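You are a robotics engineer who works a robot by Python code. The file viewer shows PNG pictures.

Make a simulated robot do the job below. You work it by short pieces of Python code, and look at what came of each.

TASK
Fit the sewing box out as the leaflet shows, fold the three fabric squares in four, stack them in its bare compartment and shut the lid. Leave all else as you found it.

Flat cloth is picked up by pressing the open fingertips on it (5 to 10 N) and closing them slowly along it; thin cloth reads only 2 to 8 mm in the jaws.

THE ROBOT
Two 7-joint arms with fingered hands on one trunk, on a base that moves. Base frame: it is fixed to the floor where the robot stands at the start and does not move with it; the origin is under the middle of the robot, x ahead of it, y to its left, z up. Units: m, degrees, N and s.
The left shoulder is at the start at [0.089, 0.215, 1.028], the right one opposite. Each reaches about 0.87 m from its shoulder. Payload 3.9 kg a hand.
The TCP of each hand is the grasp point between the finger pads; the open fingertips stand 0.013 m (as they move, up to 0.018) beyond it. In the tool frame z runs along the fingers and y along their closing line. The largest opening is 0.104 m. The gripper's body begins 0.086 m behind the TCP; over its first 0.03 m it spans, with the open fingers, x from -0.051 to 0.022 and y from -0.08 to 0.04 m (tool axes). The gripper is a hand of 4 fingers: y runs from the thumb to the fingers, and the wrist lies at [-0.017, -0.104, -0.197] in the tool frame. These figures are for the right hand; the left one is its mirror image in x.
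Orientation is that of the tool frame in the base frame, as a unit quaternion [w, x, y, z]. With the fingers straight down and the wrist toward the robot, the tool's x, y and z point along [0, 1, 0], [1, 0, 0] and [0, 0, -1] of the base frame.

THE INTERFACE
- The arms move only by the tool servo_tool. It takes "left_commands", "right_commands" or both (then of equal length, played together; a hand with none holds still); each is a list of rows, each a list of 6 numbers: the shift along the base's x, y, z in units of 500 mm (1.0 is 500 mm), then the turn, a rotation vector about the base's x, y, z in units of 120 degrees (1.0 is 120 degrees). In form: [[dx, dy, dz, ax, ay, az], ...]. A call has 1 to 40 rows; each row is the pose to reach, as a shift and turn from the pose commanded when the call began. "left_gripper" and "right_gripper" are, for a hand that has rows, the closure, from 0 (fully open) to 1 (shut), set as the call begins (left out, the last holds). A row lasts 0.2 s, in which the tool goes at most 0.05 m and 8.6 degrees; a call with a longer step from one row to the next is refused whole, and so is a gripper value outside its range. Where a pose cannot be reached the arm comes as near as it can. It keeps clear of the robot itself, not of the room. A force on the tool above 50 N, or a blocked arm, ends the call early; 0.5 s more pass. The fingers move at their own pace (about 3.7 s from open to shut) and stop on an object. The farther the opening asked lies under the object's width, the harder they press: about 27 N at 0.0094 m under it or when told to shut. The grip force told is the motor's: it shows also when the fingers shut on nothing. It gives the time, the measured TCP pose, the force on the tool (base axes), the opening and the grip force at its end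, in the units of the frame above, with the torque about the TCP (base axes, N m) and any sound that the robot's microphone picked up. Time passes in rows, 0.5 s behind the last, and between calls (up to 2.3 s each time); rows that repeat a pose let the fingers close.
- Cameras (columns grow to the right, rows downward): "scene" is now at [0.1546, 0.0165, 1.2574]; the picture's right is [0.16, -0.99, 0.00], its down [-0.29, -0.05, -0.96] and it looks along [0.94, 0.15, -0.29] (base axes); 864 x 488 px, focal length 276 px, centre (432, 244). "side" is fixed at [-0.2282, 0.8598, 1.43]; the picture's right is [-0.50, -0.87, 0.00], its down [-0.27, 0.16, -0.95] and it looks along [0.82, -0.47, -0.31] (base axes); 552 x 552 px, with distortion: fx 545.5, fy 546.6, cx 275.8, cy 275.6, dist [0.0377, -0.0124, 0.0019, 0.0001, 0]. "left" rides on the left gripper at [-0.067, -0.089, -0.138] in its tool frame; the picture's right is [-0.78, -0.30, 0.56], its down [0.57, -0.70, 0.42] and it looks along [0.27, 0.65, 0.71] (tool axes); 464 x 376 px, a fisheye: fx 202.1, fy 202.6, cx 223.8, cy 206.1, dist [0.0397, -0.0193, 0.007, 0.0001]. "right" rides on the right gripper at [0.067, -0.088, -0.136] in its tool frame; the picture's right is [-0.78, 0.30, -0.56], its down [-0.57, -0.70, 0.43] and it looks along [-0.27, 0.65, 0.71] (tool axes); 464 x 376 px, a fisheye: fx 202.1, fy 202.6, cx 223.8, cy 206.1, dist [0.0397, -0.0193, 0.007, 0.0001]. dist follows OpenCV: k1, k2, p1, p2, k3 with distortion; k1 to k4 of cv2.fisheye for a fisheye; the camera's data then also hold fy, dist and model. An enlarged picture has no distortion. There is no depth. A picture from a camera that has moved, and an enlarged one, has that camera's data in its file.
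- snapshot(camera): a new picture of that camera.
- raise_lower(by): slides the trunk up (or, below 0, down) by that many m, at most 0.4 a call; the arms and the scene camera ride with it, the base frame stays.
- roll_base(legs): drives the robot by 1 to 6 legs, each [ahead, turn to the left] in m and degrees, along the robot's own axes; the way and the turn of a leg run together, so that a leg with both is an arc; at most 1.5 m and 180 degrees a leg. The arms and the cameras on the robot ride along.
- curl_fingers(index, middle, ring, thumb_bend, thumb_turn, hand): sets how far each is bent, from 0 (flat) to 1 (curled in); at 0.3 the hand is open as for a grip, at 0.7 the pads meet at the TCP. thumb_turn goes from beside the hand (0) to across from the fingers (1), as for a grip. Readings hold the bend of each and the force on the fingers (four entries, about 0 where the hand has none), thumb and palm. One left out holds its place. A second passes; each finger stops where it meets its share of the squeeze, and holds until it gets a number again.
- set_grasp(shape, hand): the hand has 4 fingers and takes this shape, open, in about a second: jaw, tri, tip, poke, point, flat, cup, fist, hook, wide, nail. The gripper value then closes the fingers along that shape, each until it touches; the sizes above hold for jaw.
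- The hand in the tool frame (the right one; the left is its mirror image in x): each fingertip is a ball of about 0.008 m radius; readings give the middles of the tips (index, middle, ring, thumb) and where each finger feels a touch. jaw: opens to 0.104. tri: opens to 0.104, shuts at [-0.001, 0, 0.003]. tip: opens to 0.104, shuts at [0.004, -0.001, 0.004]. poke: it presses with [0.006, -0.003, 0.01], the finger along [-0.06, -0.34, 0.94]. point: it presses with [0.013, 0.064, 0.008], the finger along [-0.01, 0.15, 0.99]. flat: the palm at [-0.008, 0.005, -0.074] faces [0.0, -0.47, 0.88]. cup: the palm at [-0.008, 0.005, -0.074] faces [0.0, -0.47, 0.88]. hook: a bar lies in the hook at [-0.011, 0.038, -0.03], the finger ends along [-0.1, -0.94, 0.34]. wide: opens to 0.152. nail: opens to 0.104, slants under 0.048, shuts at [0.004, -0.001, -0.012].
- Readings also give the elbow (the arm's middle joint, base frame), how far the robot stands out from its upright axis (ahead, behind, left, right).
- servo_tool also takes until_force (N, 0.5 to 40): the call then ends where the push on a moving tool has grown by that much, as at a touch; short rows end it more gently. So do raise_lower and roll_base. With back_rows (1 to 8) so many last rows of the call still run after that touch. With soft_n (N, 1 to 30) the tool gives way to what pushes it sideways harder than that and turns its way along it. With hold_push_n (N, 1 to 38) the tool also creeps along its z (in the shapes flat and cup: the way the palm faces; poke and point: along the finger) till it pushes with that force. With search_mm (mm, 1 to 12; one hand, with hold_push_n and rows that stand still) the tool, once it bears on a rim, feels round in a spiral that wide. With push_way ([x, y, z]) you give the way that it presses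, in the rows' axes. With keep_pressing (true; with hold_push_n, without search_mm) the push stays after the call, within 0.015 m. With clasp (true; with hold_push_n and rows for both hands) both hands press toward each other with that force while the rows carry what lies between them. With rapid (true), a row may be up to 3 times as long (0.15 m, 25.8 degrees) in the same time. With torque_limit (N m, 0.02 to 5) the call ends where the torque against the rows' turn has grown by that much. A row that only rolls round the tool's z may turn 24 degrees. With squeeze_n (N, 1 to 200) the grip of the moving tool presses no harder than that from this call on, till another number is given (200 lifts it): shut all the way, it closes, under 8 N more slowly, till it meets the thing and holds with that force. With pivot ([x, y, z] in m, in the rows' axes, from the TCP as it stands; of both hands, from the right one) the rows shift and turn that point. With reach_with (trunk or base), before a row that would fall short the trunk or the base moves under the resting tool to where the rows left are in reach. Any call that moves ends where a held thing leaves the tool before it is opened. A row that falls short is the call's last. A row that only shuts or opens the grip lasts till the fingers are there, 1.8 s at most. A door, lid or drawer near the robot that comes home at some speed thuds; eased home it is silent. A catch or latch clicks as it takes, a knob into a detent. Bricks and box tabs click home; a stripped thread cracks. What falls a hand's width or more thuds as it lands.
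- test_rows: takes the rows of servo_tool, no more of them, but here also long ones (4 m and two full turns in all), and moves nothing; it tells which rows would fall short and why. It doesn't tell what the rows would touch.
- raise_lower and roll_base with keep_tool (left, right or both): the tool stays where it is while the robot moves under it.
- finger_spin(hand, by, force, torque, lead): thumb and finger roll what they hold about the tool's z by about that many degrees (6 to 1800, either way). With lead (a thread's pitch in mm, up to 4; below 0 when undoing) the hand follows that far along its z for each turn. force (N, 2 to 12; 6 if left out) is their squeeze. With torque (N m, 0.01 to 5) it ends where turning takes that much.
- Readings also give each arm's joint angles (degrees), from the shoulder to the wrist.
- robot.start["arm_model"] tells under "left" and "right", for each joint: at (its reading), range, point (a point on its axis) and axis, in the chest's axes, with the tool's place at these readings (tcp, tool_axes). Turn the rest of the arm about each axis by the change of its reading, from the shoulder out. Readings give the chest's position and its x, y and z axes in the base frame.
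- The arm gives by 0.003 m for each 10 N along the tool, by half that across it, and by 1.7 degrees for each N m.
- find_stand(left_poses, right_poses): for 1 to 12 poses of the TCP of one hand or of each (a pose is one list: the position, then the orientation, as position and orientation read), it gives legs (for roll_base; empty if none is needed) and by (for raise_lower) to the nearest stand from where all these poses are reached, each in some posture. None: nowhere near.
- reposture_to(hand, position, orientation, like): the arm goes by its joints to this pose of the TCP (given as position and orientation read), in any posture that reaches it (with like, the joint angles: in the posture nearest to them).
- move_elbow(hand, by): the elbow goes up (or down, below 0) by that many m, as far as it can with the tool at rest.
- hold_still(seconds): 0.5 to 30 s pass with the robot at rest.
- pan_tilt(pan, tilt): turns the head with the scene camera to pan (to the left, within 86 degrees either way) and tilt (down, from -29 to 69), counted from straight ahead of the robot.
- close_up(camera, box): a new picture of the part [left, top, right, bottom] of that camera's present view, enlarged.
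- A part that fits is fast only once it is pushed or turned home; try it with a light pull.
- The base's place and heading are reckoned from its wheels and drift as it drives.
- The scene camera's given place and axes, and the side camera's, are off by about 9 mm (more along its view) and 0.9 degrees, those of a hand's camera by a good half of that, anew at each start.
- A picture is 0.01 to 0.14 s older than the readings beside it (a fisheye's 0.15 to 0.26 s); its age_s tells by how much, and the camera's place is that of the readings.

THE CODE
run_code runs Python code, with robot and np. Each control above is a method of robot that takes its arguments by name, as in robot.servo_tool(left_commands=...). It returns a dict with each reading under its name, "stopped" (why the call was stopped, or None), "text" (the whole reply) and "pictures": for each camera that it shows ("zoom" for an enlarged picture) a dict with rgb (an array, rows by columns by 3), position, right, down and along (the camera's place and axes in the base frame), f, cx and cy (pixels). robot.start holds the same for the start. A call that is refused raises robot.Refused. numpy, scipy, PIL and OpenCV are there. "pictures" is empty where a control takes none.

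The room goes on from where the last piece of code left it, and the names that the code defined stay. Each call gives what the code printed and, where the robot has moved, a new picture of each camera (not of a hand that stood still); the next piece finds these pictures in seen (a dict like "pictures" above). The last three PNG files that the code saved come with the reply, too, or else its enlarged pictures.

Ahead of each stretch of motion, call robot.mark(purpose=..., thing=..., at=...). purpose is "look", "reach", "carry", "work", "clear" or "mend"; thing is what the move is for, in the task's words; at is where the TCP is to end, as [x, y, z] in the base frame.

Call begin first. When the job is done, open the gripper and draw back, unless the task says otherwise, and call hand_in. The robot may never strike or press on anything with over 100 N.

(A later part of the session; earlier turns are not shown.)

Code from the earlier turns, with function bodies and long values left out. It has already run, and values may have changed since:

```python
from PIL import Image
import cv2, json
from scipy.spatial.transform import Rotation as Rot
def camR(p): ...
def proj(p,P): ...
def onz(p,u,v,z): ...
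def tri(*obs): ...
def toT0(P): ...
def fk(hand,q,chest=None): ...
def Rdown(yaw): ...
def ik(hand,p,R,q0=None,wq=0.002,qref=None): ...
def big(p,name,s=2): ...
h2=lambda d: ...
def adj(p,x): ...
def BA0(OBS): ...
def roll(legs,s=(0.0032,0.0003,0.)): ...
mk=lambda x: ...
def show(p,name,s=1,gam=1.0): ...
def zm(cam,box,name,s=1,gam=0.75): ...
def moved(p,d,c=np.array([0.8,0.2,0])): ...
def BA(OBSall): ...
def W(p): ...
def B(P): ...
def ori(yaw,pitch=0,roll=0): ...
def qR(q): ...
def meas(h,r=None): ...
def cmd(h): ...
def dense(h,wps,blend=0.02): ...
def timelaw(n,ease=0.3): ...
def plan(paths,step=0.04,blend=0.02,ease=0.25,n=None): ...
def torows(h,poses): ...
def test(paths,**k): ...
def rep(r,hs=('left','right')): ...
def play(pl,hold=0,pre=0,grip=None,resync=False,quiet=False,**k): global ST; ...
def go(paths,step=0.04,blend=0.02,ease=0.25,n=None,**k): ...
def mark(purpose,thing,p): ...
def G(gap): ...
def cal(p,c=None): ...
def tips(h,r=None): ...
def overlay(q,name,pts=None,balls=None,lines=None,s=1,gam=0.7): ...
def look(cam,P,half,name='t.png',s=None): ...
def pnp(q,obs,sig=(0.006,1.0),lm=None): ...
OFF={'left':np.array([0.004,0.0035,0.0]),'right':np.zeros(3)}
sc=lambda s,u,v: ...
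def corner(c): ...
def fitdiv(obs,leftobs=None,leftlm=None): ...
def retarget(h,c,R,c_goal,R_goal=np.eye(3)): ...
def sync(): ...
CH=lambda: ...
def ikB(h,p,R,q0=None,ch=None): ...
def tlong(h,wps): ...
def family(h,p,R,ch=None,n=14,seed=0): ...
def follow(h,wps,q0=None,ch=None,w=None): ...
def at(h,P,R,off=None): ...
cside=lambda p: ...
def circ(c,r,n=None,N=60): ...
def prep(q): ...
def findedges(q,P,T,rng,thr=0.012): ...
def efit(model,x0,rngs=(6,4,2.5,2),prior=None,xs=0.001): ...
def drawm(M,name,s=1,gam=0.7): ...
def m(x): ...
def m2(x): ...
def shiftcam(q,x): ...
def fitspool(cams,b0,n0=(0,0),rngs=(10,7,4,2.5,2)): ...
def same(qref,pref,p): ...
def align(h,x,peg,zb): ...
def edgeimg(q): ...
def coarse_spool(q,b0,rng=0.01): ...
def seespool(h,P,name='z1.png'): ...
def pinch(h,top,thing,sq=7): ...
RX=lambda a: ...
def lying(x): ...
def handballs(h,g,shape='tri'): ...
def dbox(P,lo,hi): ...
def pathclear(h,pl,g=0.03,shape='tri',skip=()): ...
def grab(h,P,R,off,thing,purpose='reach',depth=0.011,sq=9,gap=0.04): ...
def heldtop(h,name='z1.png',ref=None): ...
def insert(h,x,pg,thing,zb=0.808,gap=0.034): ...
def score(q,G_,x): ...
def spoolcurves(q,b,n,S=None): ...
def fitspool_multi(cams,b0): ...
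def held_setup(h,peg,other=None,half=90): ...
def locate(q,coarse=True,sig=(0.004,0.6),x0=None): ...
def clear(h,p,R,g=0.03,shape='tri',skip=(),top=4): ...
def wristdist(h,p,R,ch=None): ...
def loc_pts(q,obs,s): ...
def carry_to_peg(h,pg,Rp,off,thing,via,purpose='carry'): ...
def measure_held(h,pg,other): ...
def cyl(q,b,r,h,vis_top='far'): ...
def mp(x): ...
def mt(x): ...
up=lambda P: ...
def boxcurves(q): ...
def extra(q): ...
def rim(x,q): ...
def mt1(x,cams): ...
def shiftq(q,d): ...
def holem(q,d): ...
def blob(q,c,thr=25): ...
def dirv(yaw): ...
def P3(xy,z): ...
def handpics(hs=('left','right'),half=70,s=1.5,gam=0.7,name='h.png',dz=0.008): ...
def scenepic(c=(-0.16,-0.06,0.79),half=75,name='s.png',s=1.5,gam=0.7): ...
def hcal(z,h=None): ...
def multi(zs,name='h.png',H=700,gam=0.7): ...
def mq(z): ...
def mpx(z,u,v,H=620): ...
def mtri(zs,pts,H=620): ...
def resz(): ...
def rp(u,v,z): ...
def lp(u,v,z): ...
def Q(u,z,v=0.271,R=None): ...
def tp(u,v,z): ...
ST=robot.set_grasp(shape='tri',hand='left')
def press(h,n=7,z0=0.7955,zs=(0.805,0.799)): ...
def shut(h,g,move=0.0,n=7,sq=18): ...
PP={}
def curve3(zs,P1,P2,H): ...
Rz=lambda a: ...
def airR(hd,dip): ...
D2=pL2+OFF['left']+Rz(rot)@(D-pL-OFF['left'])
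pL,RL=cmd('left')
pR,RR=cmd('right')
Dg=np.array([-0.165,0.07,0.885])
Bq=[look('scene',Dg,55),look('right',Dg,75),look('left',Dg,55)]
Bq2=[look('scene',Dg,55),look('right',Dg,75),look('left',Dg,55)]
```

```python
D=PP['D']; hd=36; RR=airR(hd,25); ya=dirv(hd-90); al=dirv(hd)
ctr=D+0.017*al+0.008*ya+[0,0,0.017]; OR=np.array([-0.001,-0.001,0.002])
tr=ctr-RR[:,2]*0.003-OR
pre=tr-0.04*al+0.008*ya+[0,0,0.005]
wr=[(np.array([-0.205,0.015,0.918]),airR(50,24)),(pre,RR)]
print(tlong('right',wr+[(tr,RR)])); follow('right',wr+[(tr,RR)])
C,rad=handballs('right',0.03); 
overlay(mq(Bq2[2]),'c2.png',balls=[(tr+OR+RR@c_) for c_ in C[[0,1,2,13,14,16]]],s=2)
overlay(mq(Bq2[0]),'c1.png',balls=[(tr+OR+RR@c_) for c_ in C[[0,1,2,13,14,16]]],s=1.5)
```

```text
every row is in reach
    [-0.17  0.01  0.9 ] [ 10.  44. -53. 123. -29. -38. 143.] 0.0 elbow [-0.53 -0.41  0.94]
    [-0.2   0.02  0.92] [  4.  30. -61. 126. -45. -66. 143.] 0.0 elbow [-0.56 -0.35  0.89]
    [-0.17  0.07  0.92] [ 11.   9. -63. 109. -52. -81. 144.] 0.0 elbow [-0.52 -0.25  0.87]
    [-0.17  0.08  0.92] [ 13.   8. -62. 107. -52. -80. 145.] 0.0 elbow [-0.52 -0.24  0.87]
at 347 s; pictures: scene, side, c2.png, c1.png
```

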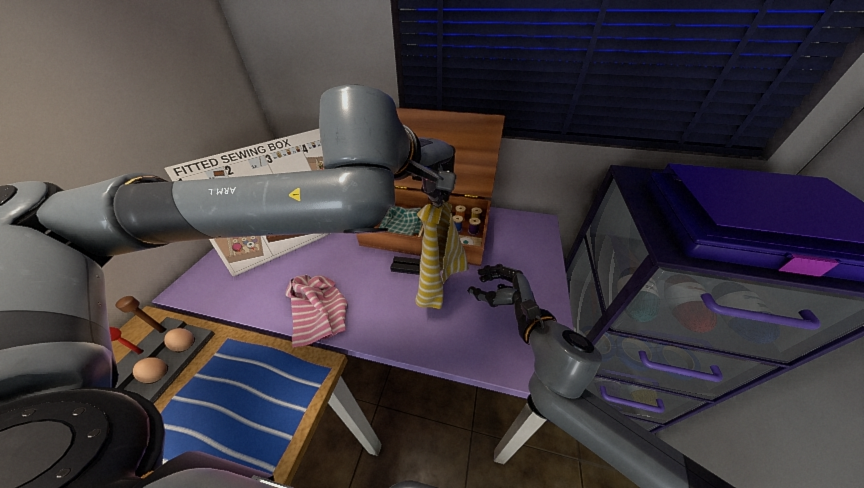

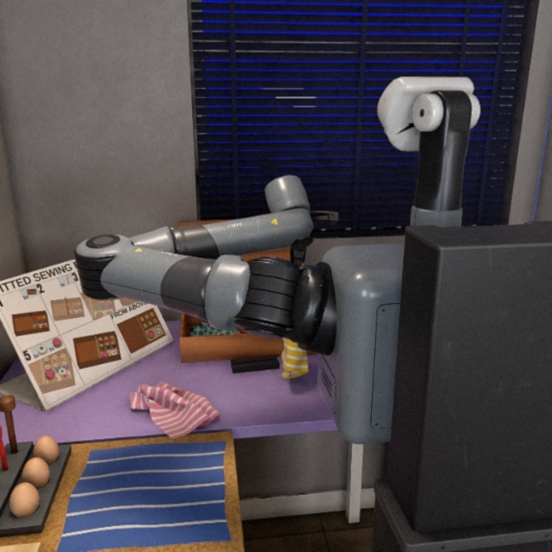

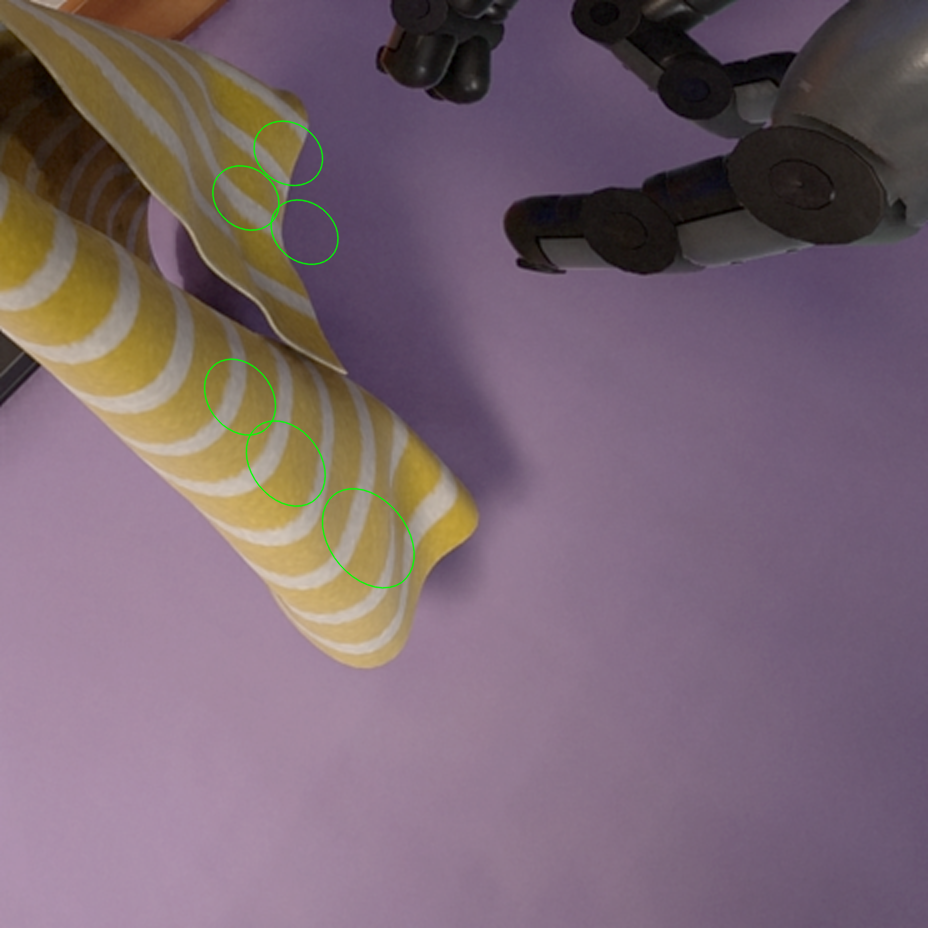

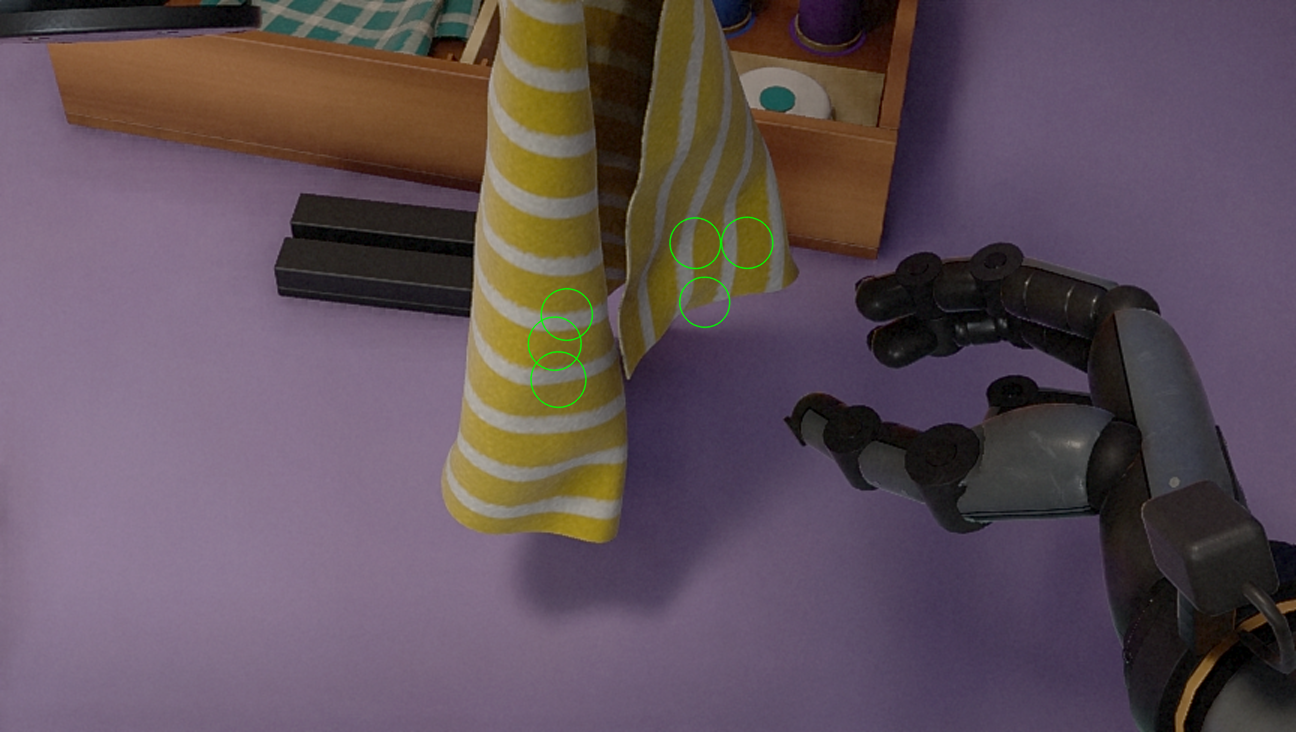

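```python
mark('reach','yellow fabric square',tr)
r=go({'right':wr+[(tr-0.008*al,RR)]},step=0.018,blend=0.012)
Bq=[look('scene',D,32),look('right',D,55),look('left',D,35)]; multi(Bq,'c1.png',620,0.65)
```

```text
t 350.8 stopped None chest [-0.6696 -0.0109  1.1531]
  right p [-0.1718  0.0698  0.9185] yaw -53.7 z [ 0.73   0.535 -0.425] off [ 0.1 -0.6 -0.4] F [-1.4  2.4  0.7] gap 0.0301 grip 0.0 ff [0.1, 0.0, 0.1, 0.0, 0.0, 0.0] 
    q [11.4, 9.0, -62.6, 108.6, -52.0, -80.5, 144.4] elbow [-0.52 -0.25  0.87]
  >> right joints allow a turn about the tool's z of: [30.0, -250.0]
at 352 s; pictures: scene, right, side, c1.png
```

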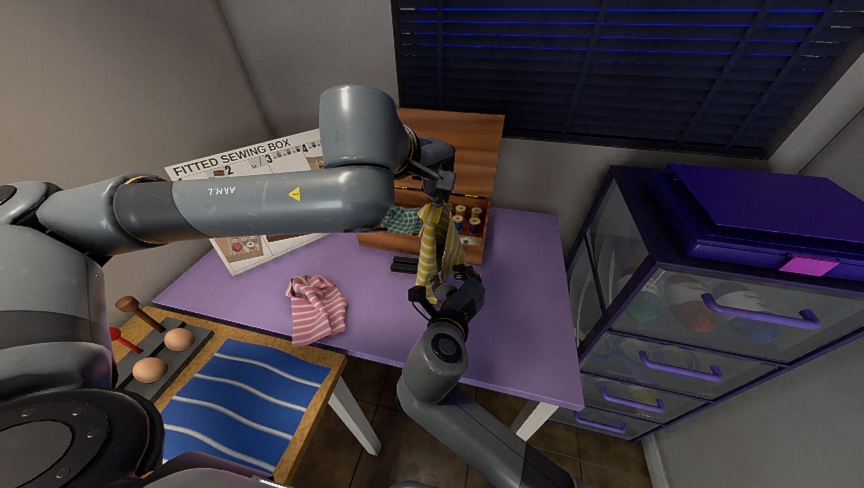

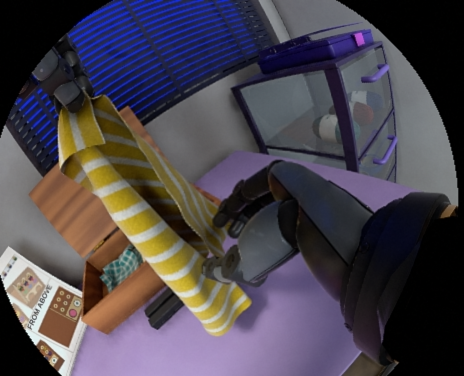

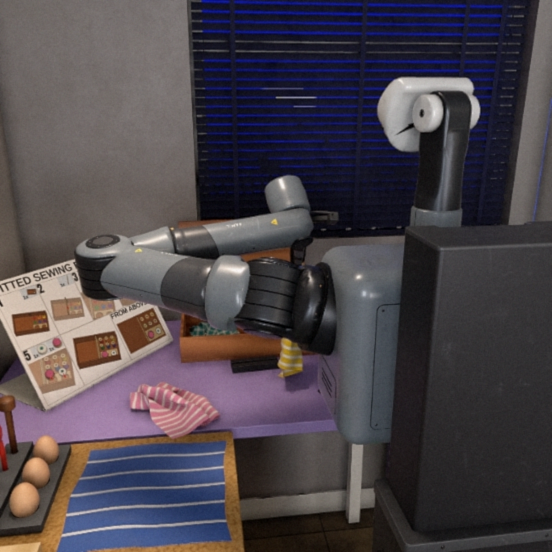

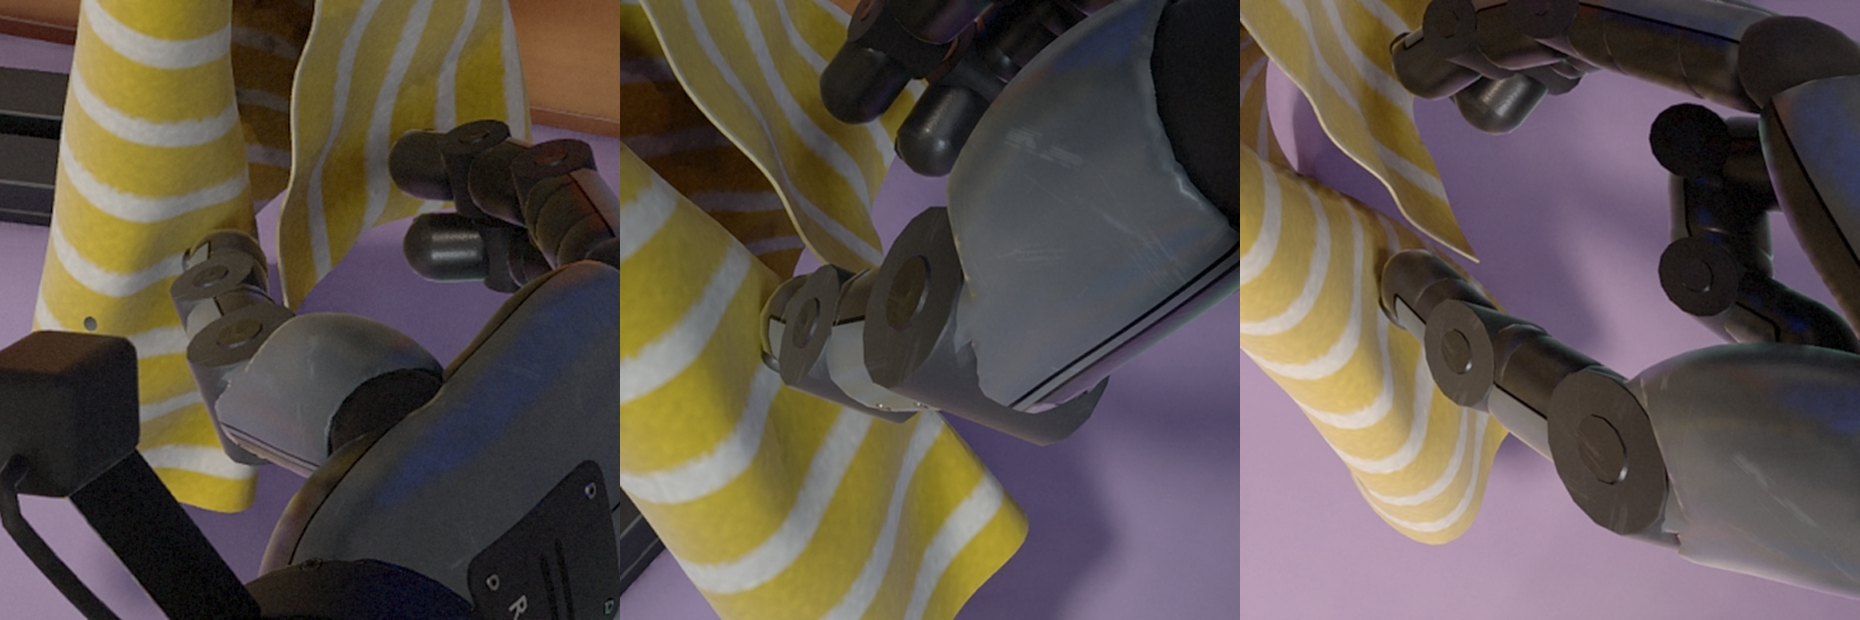

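```python
Dn,e=mtri(Bq,[(290,305),None,(1478,262)]); p,R=meas('right'); print(Dn,e,((Dn-p-OR)@R*1000).round(1))
p,RR=cmd('right'); p1=p+0.008*al+[0,0,0.002]
rows=[(p+(p1-p)*min(1,(i+1)/3)+0.008*ya*min(1,(i+1)/6),RR) for i in range(8)]
r=play({'right':rows},grip={'right':1},squeeze_n=18); print(ST['right_fingertips'])
Bq=[look('scene',D,32),look('right',D,55),look('left',D,35)]; multi(Bq,'c1.png',620,0.65)
```

```text
[-0.1854  0.0751  0.9066] [1. 1.] [-15.2 -12.5   0.1]
t 353.7 stopped None chest [-0.6696 -0.0109  1.1535]
  right p [-0.1602  0.0685  0.9204] yaw -53.7 z [ 0.73   0.535 -0.425] off [ 0.6 -0.2 -0.5] F [-1.6  2.9  1.1] gap 0.0 grip 17.8 ff [0.0, 0.0, 0.0, 0.0, 0.0, 0.0] 
    q [13.0, 9.1, -61.5, 107.8, -50.3, -80.1, 144.3] elbow [-0.51 -0.25  0.87]
  >> left_mean force: [-0.56, -0.45, -0.01]
  >> right_mean force: [-0.46, 2.62, 0.54]
  >> right joints allow a turn about the tool's z of: [30.0, -250.0]
[[0.0064, 0.0019, 0.0035], [-0.0108, 0.0026, 0.0036], [-0.0289, -0.0072, -0.0574], [-0.0014, -0.0047, 0.0031]]
at 355 s; pictures: scene, right, side, c1.png
```

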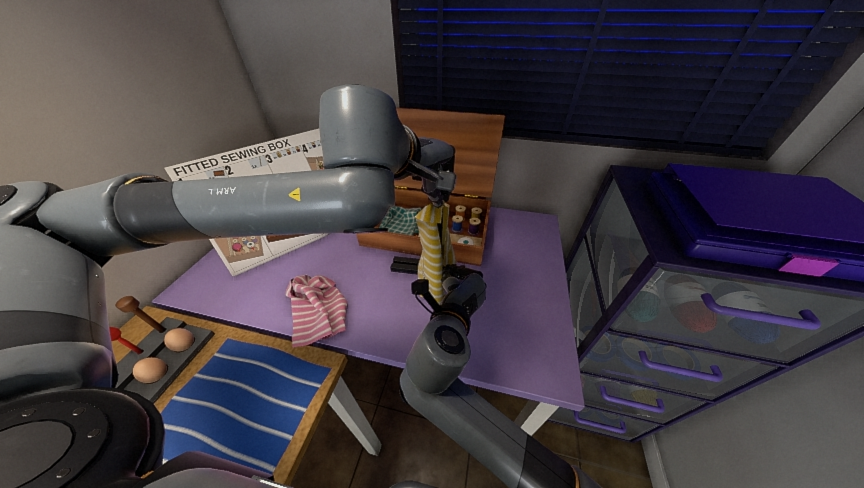

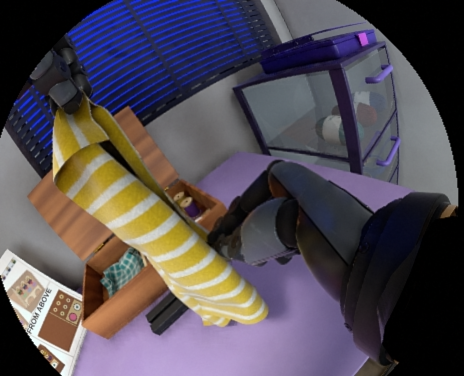

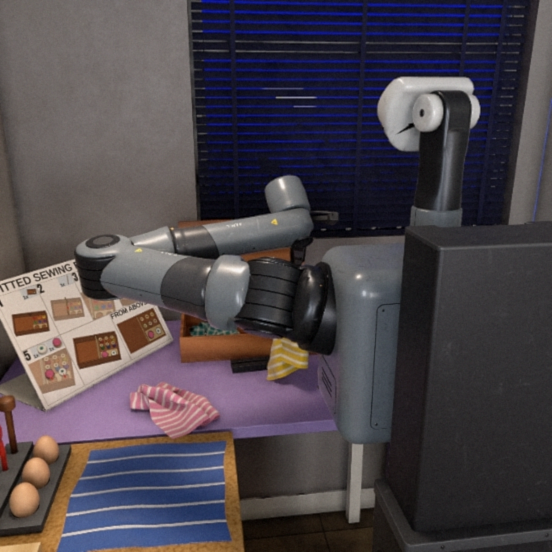

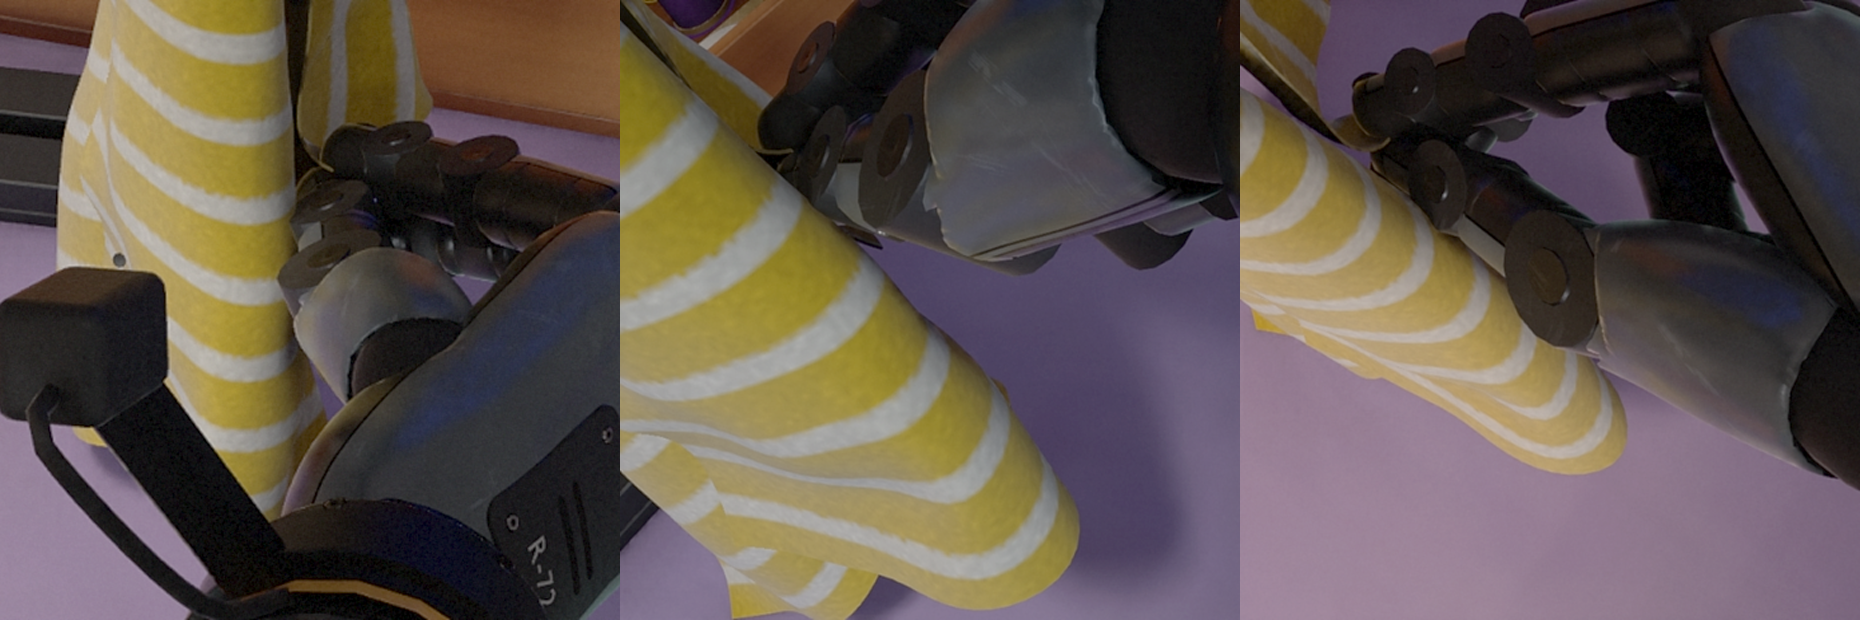

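```python
resz()
Ry=lambda a:Rot.from_rotvec([0,np.radians(a),0]).as_matrix()   # a>0: fingertips swing toward the robot
paths={'left':[(np.array([-0.16,0.06,1.09]),ori(-50,8)),(np.array([-0.185,0.008,1.07]),Ry(8)@ori(-85))],
       'right':[(np.array([-0.175,0.0,0.945]),airR(62,35)),(np.array([-0.18,-0.10,0.995]),airR(95,62)),(np.array([-0.185,-0.168,1.07]),Ry(8)@ori(20))]}
pl=plan(paths,step=0.03,blend=0.04)
print([round(float(np.linalg.norm(a[0]+OFF['left']-b[0]-OFF['right'])),3) for a,b in zip(pl['left'],pl['right'])])
r=robot.test_rows(**{h+'_commands':torows(h,P) for h,P in pl.items()}); print(r['text'][:400]); follow('right',paths['right'])
```

```text
[0.17, 0.169, 0.168, 0.167, 0.166, 0.165, 0.165, 0.165, 0.165, 0.165, 0.166, 0.168, 0.168, 0.169, 0.169, 0.17, 0.17, 0.169, 0.17, 0.173, 0.176, 0.179, 0.181, 0.183, 0.184]
every row is in reach
left fingertips at the last pose, as now bent (base frame): [[0.689, 0.17, 1.066], [0.708, 0.17, 1.065], [0.736, 0.165, 1.13], [0.699, 0.181, 1.067]]
right fingertips at the last pose, as now bent (base frame): [[0.634, 0.017, 1.066], [0.632, -0.001, 1.066], [0.634, -0.023, 1.133], [0.627, 0.008, 1.068]]
    [-0.16  0.07  0.92] [ 13.  10. -61. 109. -49. -79. 143.] 0.0 elbow [-0.51 -0.25  0.87]
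    [-0.17  0.04  0.93] [ 11.  21. -57. 122. -36. -73. 131.] 0.0 elbow [-0.52 -0.31  0.88]
    [-0.18 -0.01  0.95] [ 13.  40. -47. 137.  -6. -67. 113.] 0.0 elbow [-0.51 -0.4   0.93]
    [-0.18 -0.06  0.98] [ 14.  45. -30. 142.  25. -72.  83.] 0.0 elbow [-0.5  -0.42  0.95]
    [-0.18 -0.11  1.01] [ 22.  53. -17. 140.  53. -81.  63.] 0.0 elbow [-0.47 -0.45  1.  ]
    [-0.18 -0.15  1.05] [ 35.  59. -14. 136.  68. -95.  50.] 0.0 elbow [-0.43 -0.45  1.05]
    [-0.18 -0.17  1.07] [  40.   60.  -15.  134.   72. -100.   45.] 0.0 elbow [-0.42 -0.46  1.08]
at 355 s; pictures: scene, side
```

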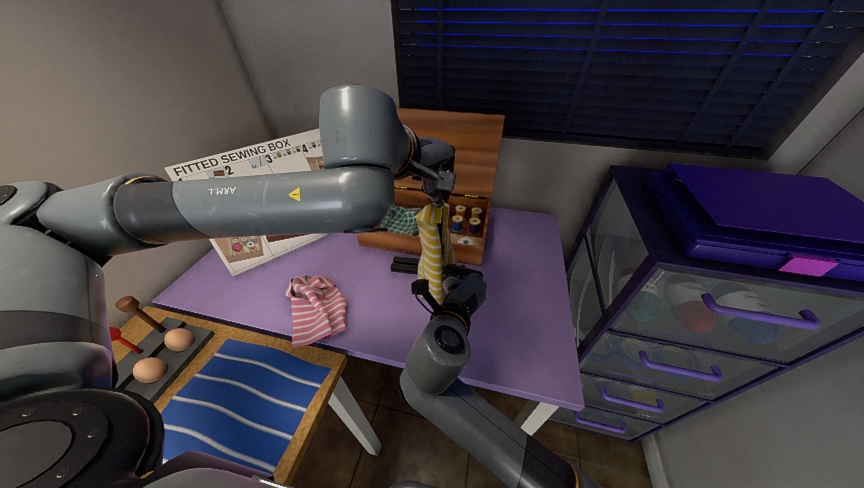

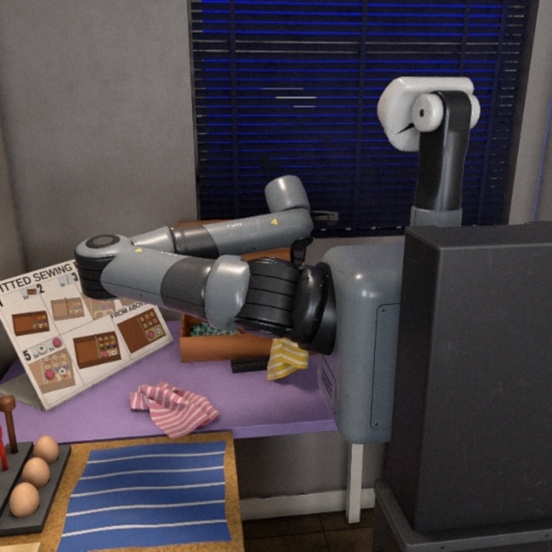

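```python
mark('work','yellow fabric square',paths['left'][-1][0])
r=play(pl)
c0=np.array([-0.185,-0.06,0.95])
S3=scenepic(c0,110); handpics(half=90)
```

```text
t 360.0 stopped None chest [-0.6696 -0.0112  1.1532]
  left p [-0.1852  0.0065  1.0708] yaw -85.2 z [-0.134 -0.007 -0.991] off [-0.2 -1.5  0.8] F [-0.4 -3.1  0.3] gap 0.0 grip 18.0 ff [0.1, 0.0, 0.1, 0.0, 0.1, 0.1] 
    q [71.3, 55.0, -44.5, 111.1, 110.4, -76.6, -12.7] elbow [-0.35  0.38  1.16]
  right p [-0.1857 -0.1679  1.07  ] yaw 20.3 z [-0.136  0.004 -0.991] off [-0.7  0.1  0. ] F [-0.2  2.8  0. ] gap 0.0 grip 17.9 ff [0.1, 0.1, 0.0, 0.0, 0.0, 0.1] 
    q [45.8, 74.9, -22.3, 135.4, 80.6, -87.2, 47.6] elbow [-0.44 -0.48  1.14]
  >> left joints allow a turn about the tool's z of: [140.0, -210.0]
  >> right joints allow a turn about the tool's z of: [160.0, -200.0]
at 361 s; pictures: scene, right, left, side, s.png, h.png
```

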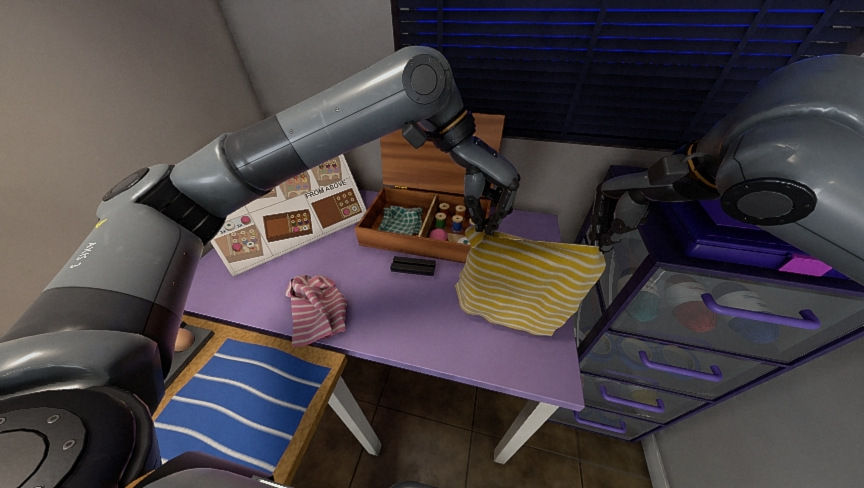

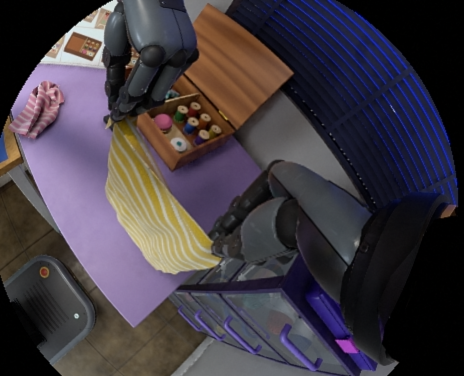

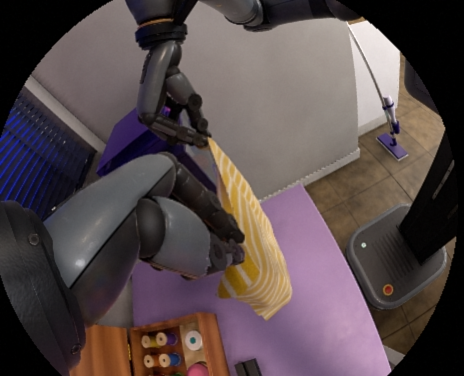

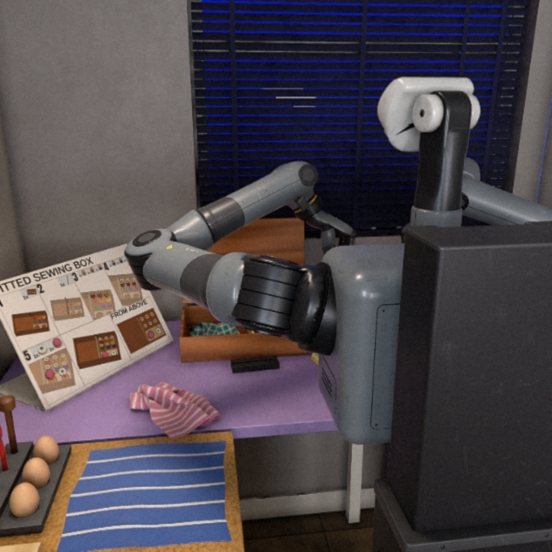

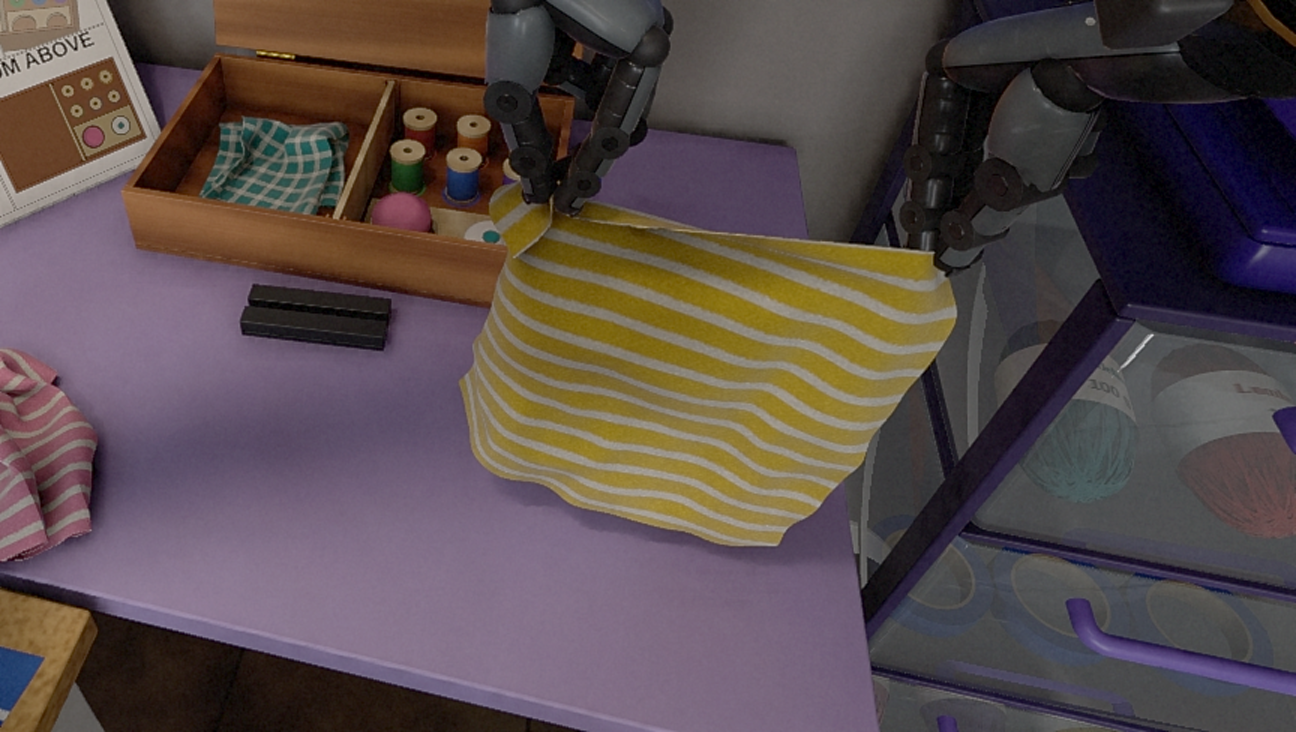

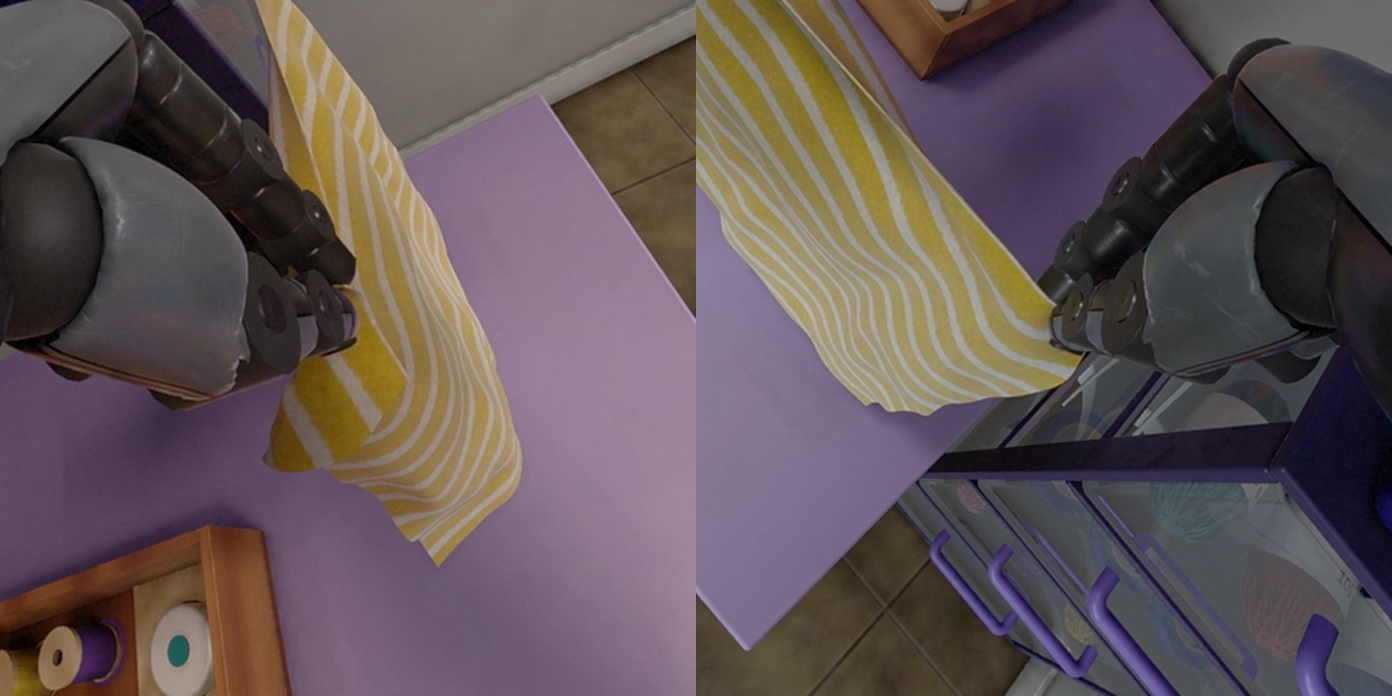

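```python
print(cmd('left'),cmd('right'))
```

```text
<lambda> (a)
<lambda> (a)
<lambda> (p)
<lambda> (s, u, v)
(array([-0.185,  0.008,  1.07 ]), array([[ 0.9865,  0.0863, -0.1392],
       [ 0.0872, -0.9962, -0.    ],
       [-0.1386, -0.0121, -0.9903]])) (array([-0.185, -0.168,  1.07 ]), array([[-0.3387,  0.9305, -0.1392],
       [ 0.9397,  0.342 , -0.    ],
       [ 0.0476, -0.1308, -0.9903]]))
at 361 s; pictures: none, as the robot has not moved
```

```python
s=robot.snapshot(camera='scene')['pictures']['scene']; show(s,'a.png',1.5,0.7)
s2=robot.snapshot(camera='side')['pictures']['side']; show(s2,'b.png',1.5,0.7)
```

```text
at 361 s; pictures: a.png, b.png
```

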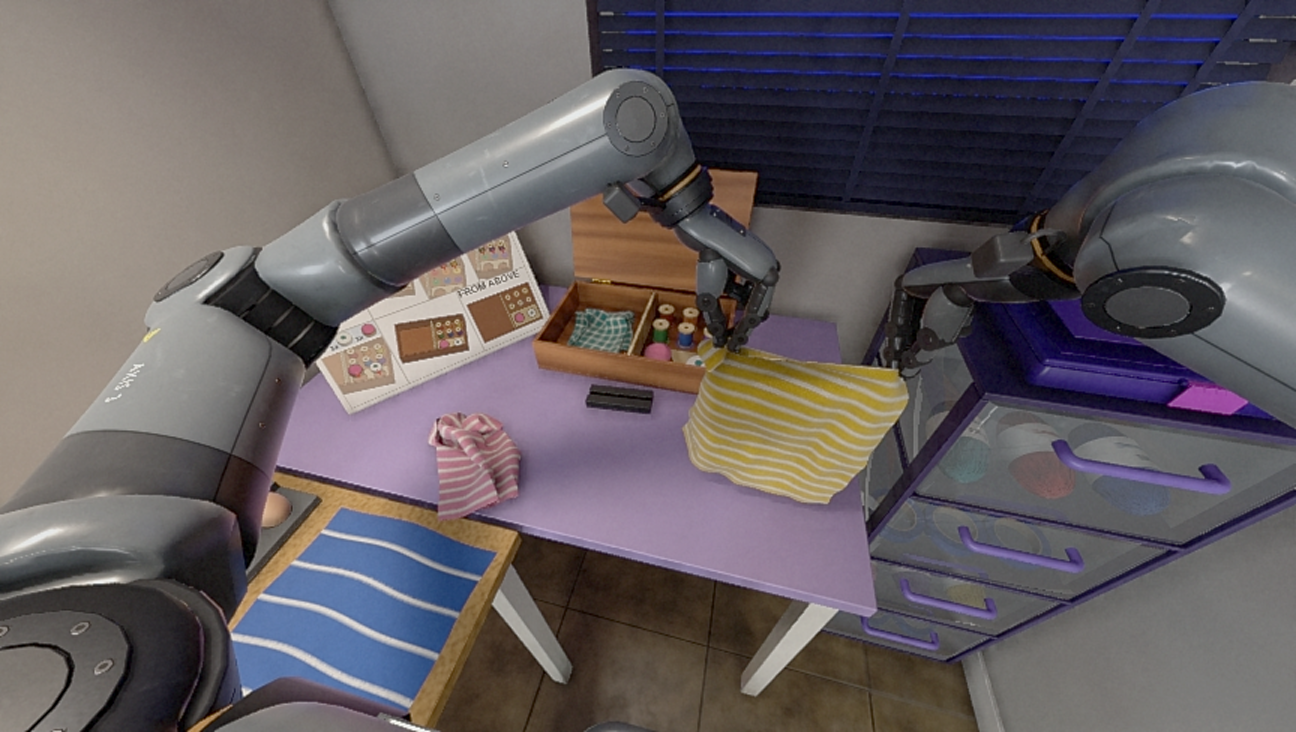

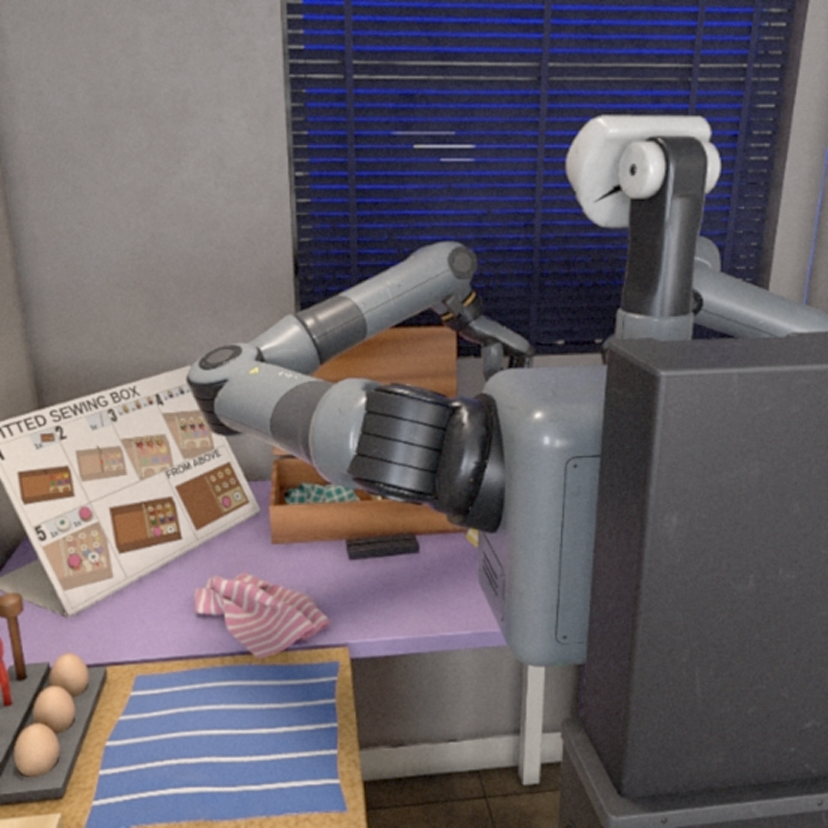

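```python
z1=look('scene',(-0.185,-0.07,0.93),100); show(z1,'a.png',1.5,0.7)
l=robot.snapshot(camera='left')['pictures']['left']; r_=robot.snapshot(camera='right')['pictures']['right']
Image.fromarray(np.hstack([cv2.resize((255*(x['rgb']/255.)**0.7).astype(np.uint8),None,fx=1.7,fy=1.7,interpolation=cv2.INTER_CUBIC) for x in (l,r_)])).save('b.png')
```

```text
at 361 s; pictures: a.png, b.png
```

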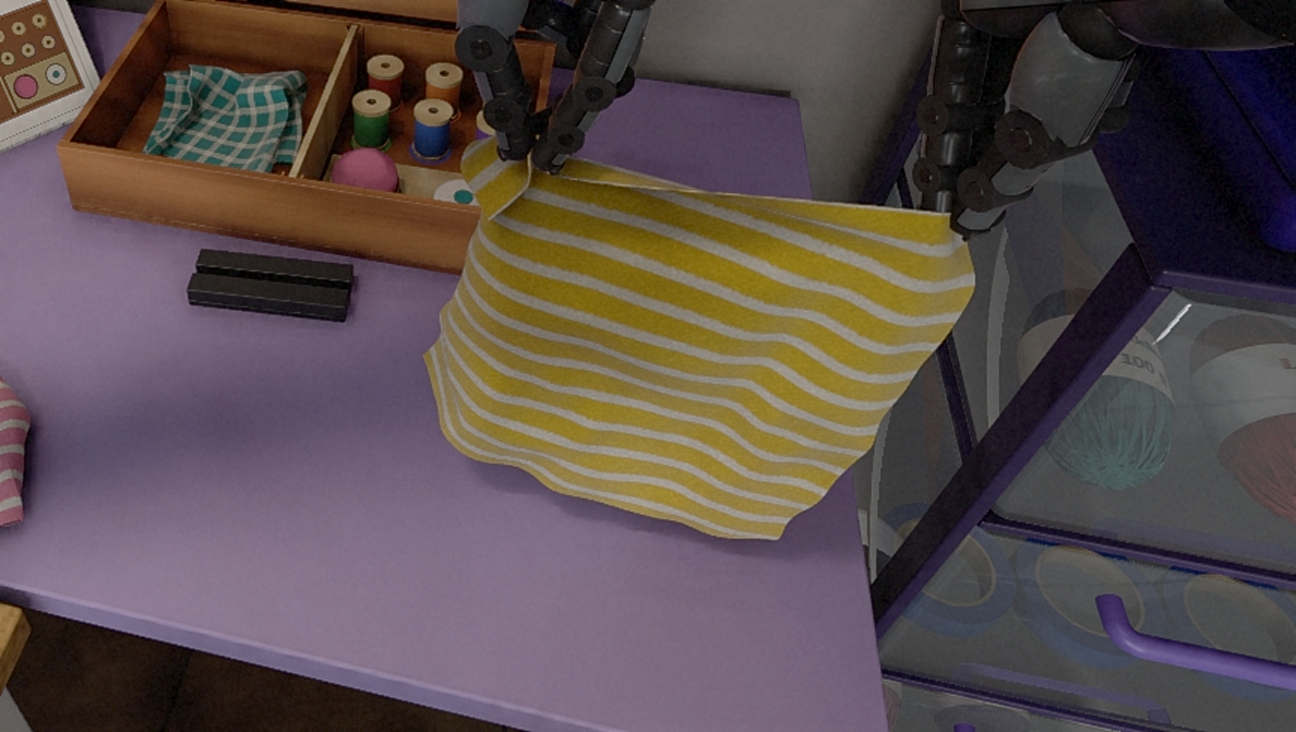

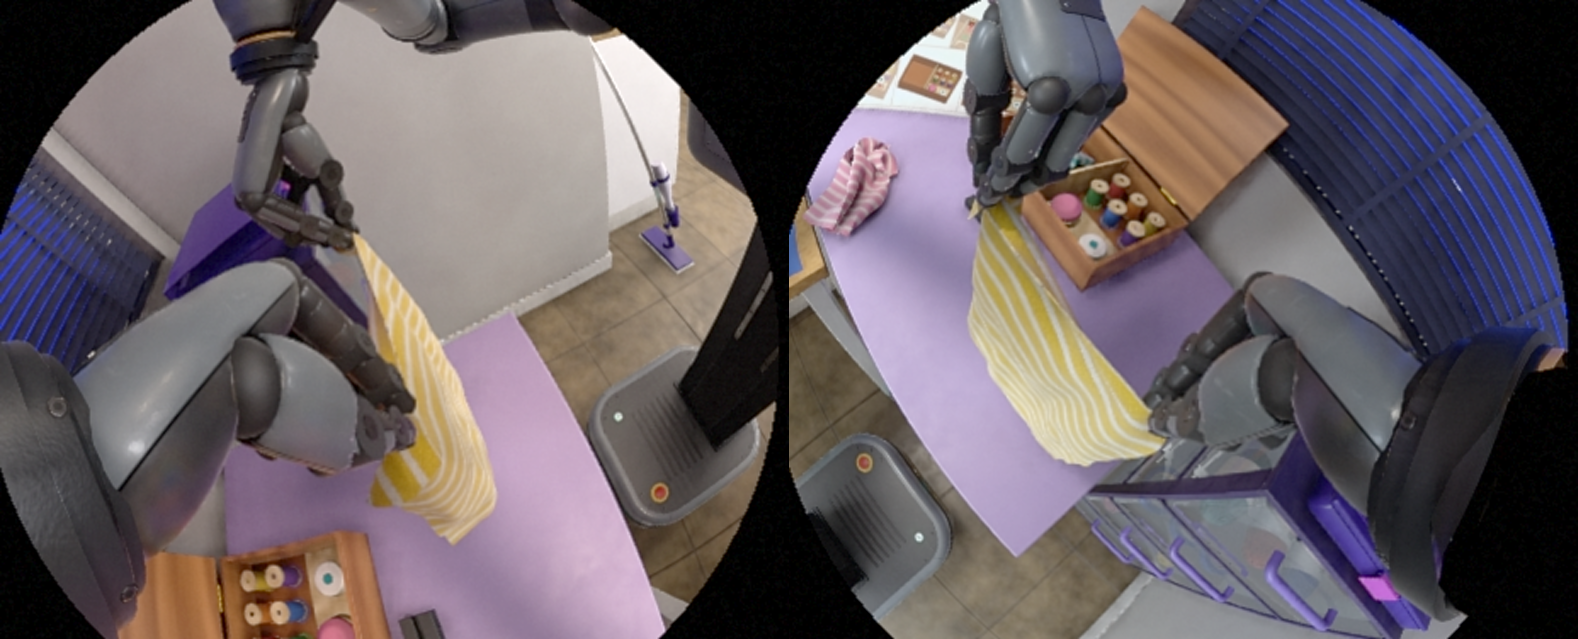

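```python
l['cam']='left'; r_['cam']='right'
ql=hcal(l); qr=hcal(r_); qs=cal(z1)
f=lambda u,v,s:((u+.5)/s-.5,(v+.5)/s-.5)
print('BL',tri((qs,*f(425,357,1.5)),(ql,*f(452,543,1.7))))
print('BL2',tri((qs,*f(445,440,1.5)),(ql,*f(495,505,1.7))))
print('BR',tri((qs,*f(780,540,1.5)),(qr,*f(1075-789,465,1.7))))
print('TL',tri((qs,*f(490,219,1.5)),(ql,*f(375,503,1.7))))
zl=look('left',(-0.17,0.03,0.85),60); zr=look('right',(-0.18,-0.06,0.85),70); multi([zl,zr],'h.png',700)
```

```text
BL (array([-0.1364,  0.0523,  0.8425]), array([0.0011, 0.0011]))
BL2 (array([-0.1918,  0.0296,  0.8381]), array([0.0015, 0.0015]))
BR (array([-0.1711, -0.1854,  0.7667]), array([0.0036, 0.0036]))
TL (array([-0.1212,  0.0192,  0.9627]), array([0.0063, 0.0063]))
at 361 s; pictures: h.png
```

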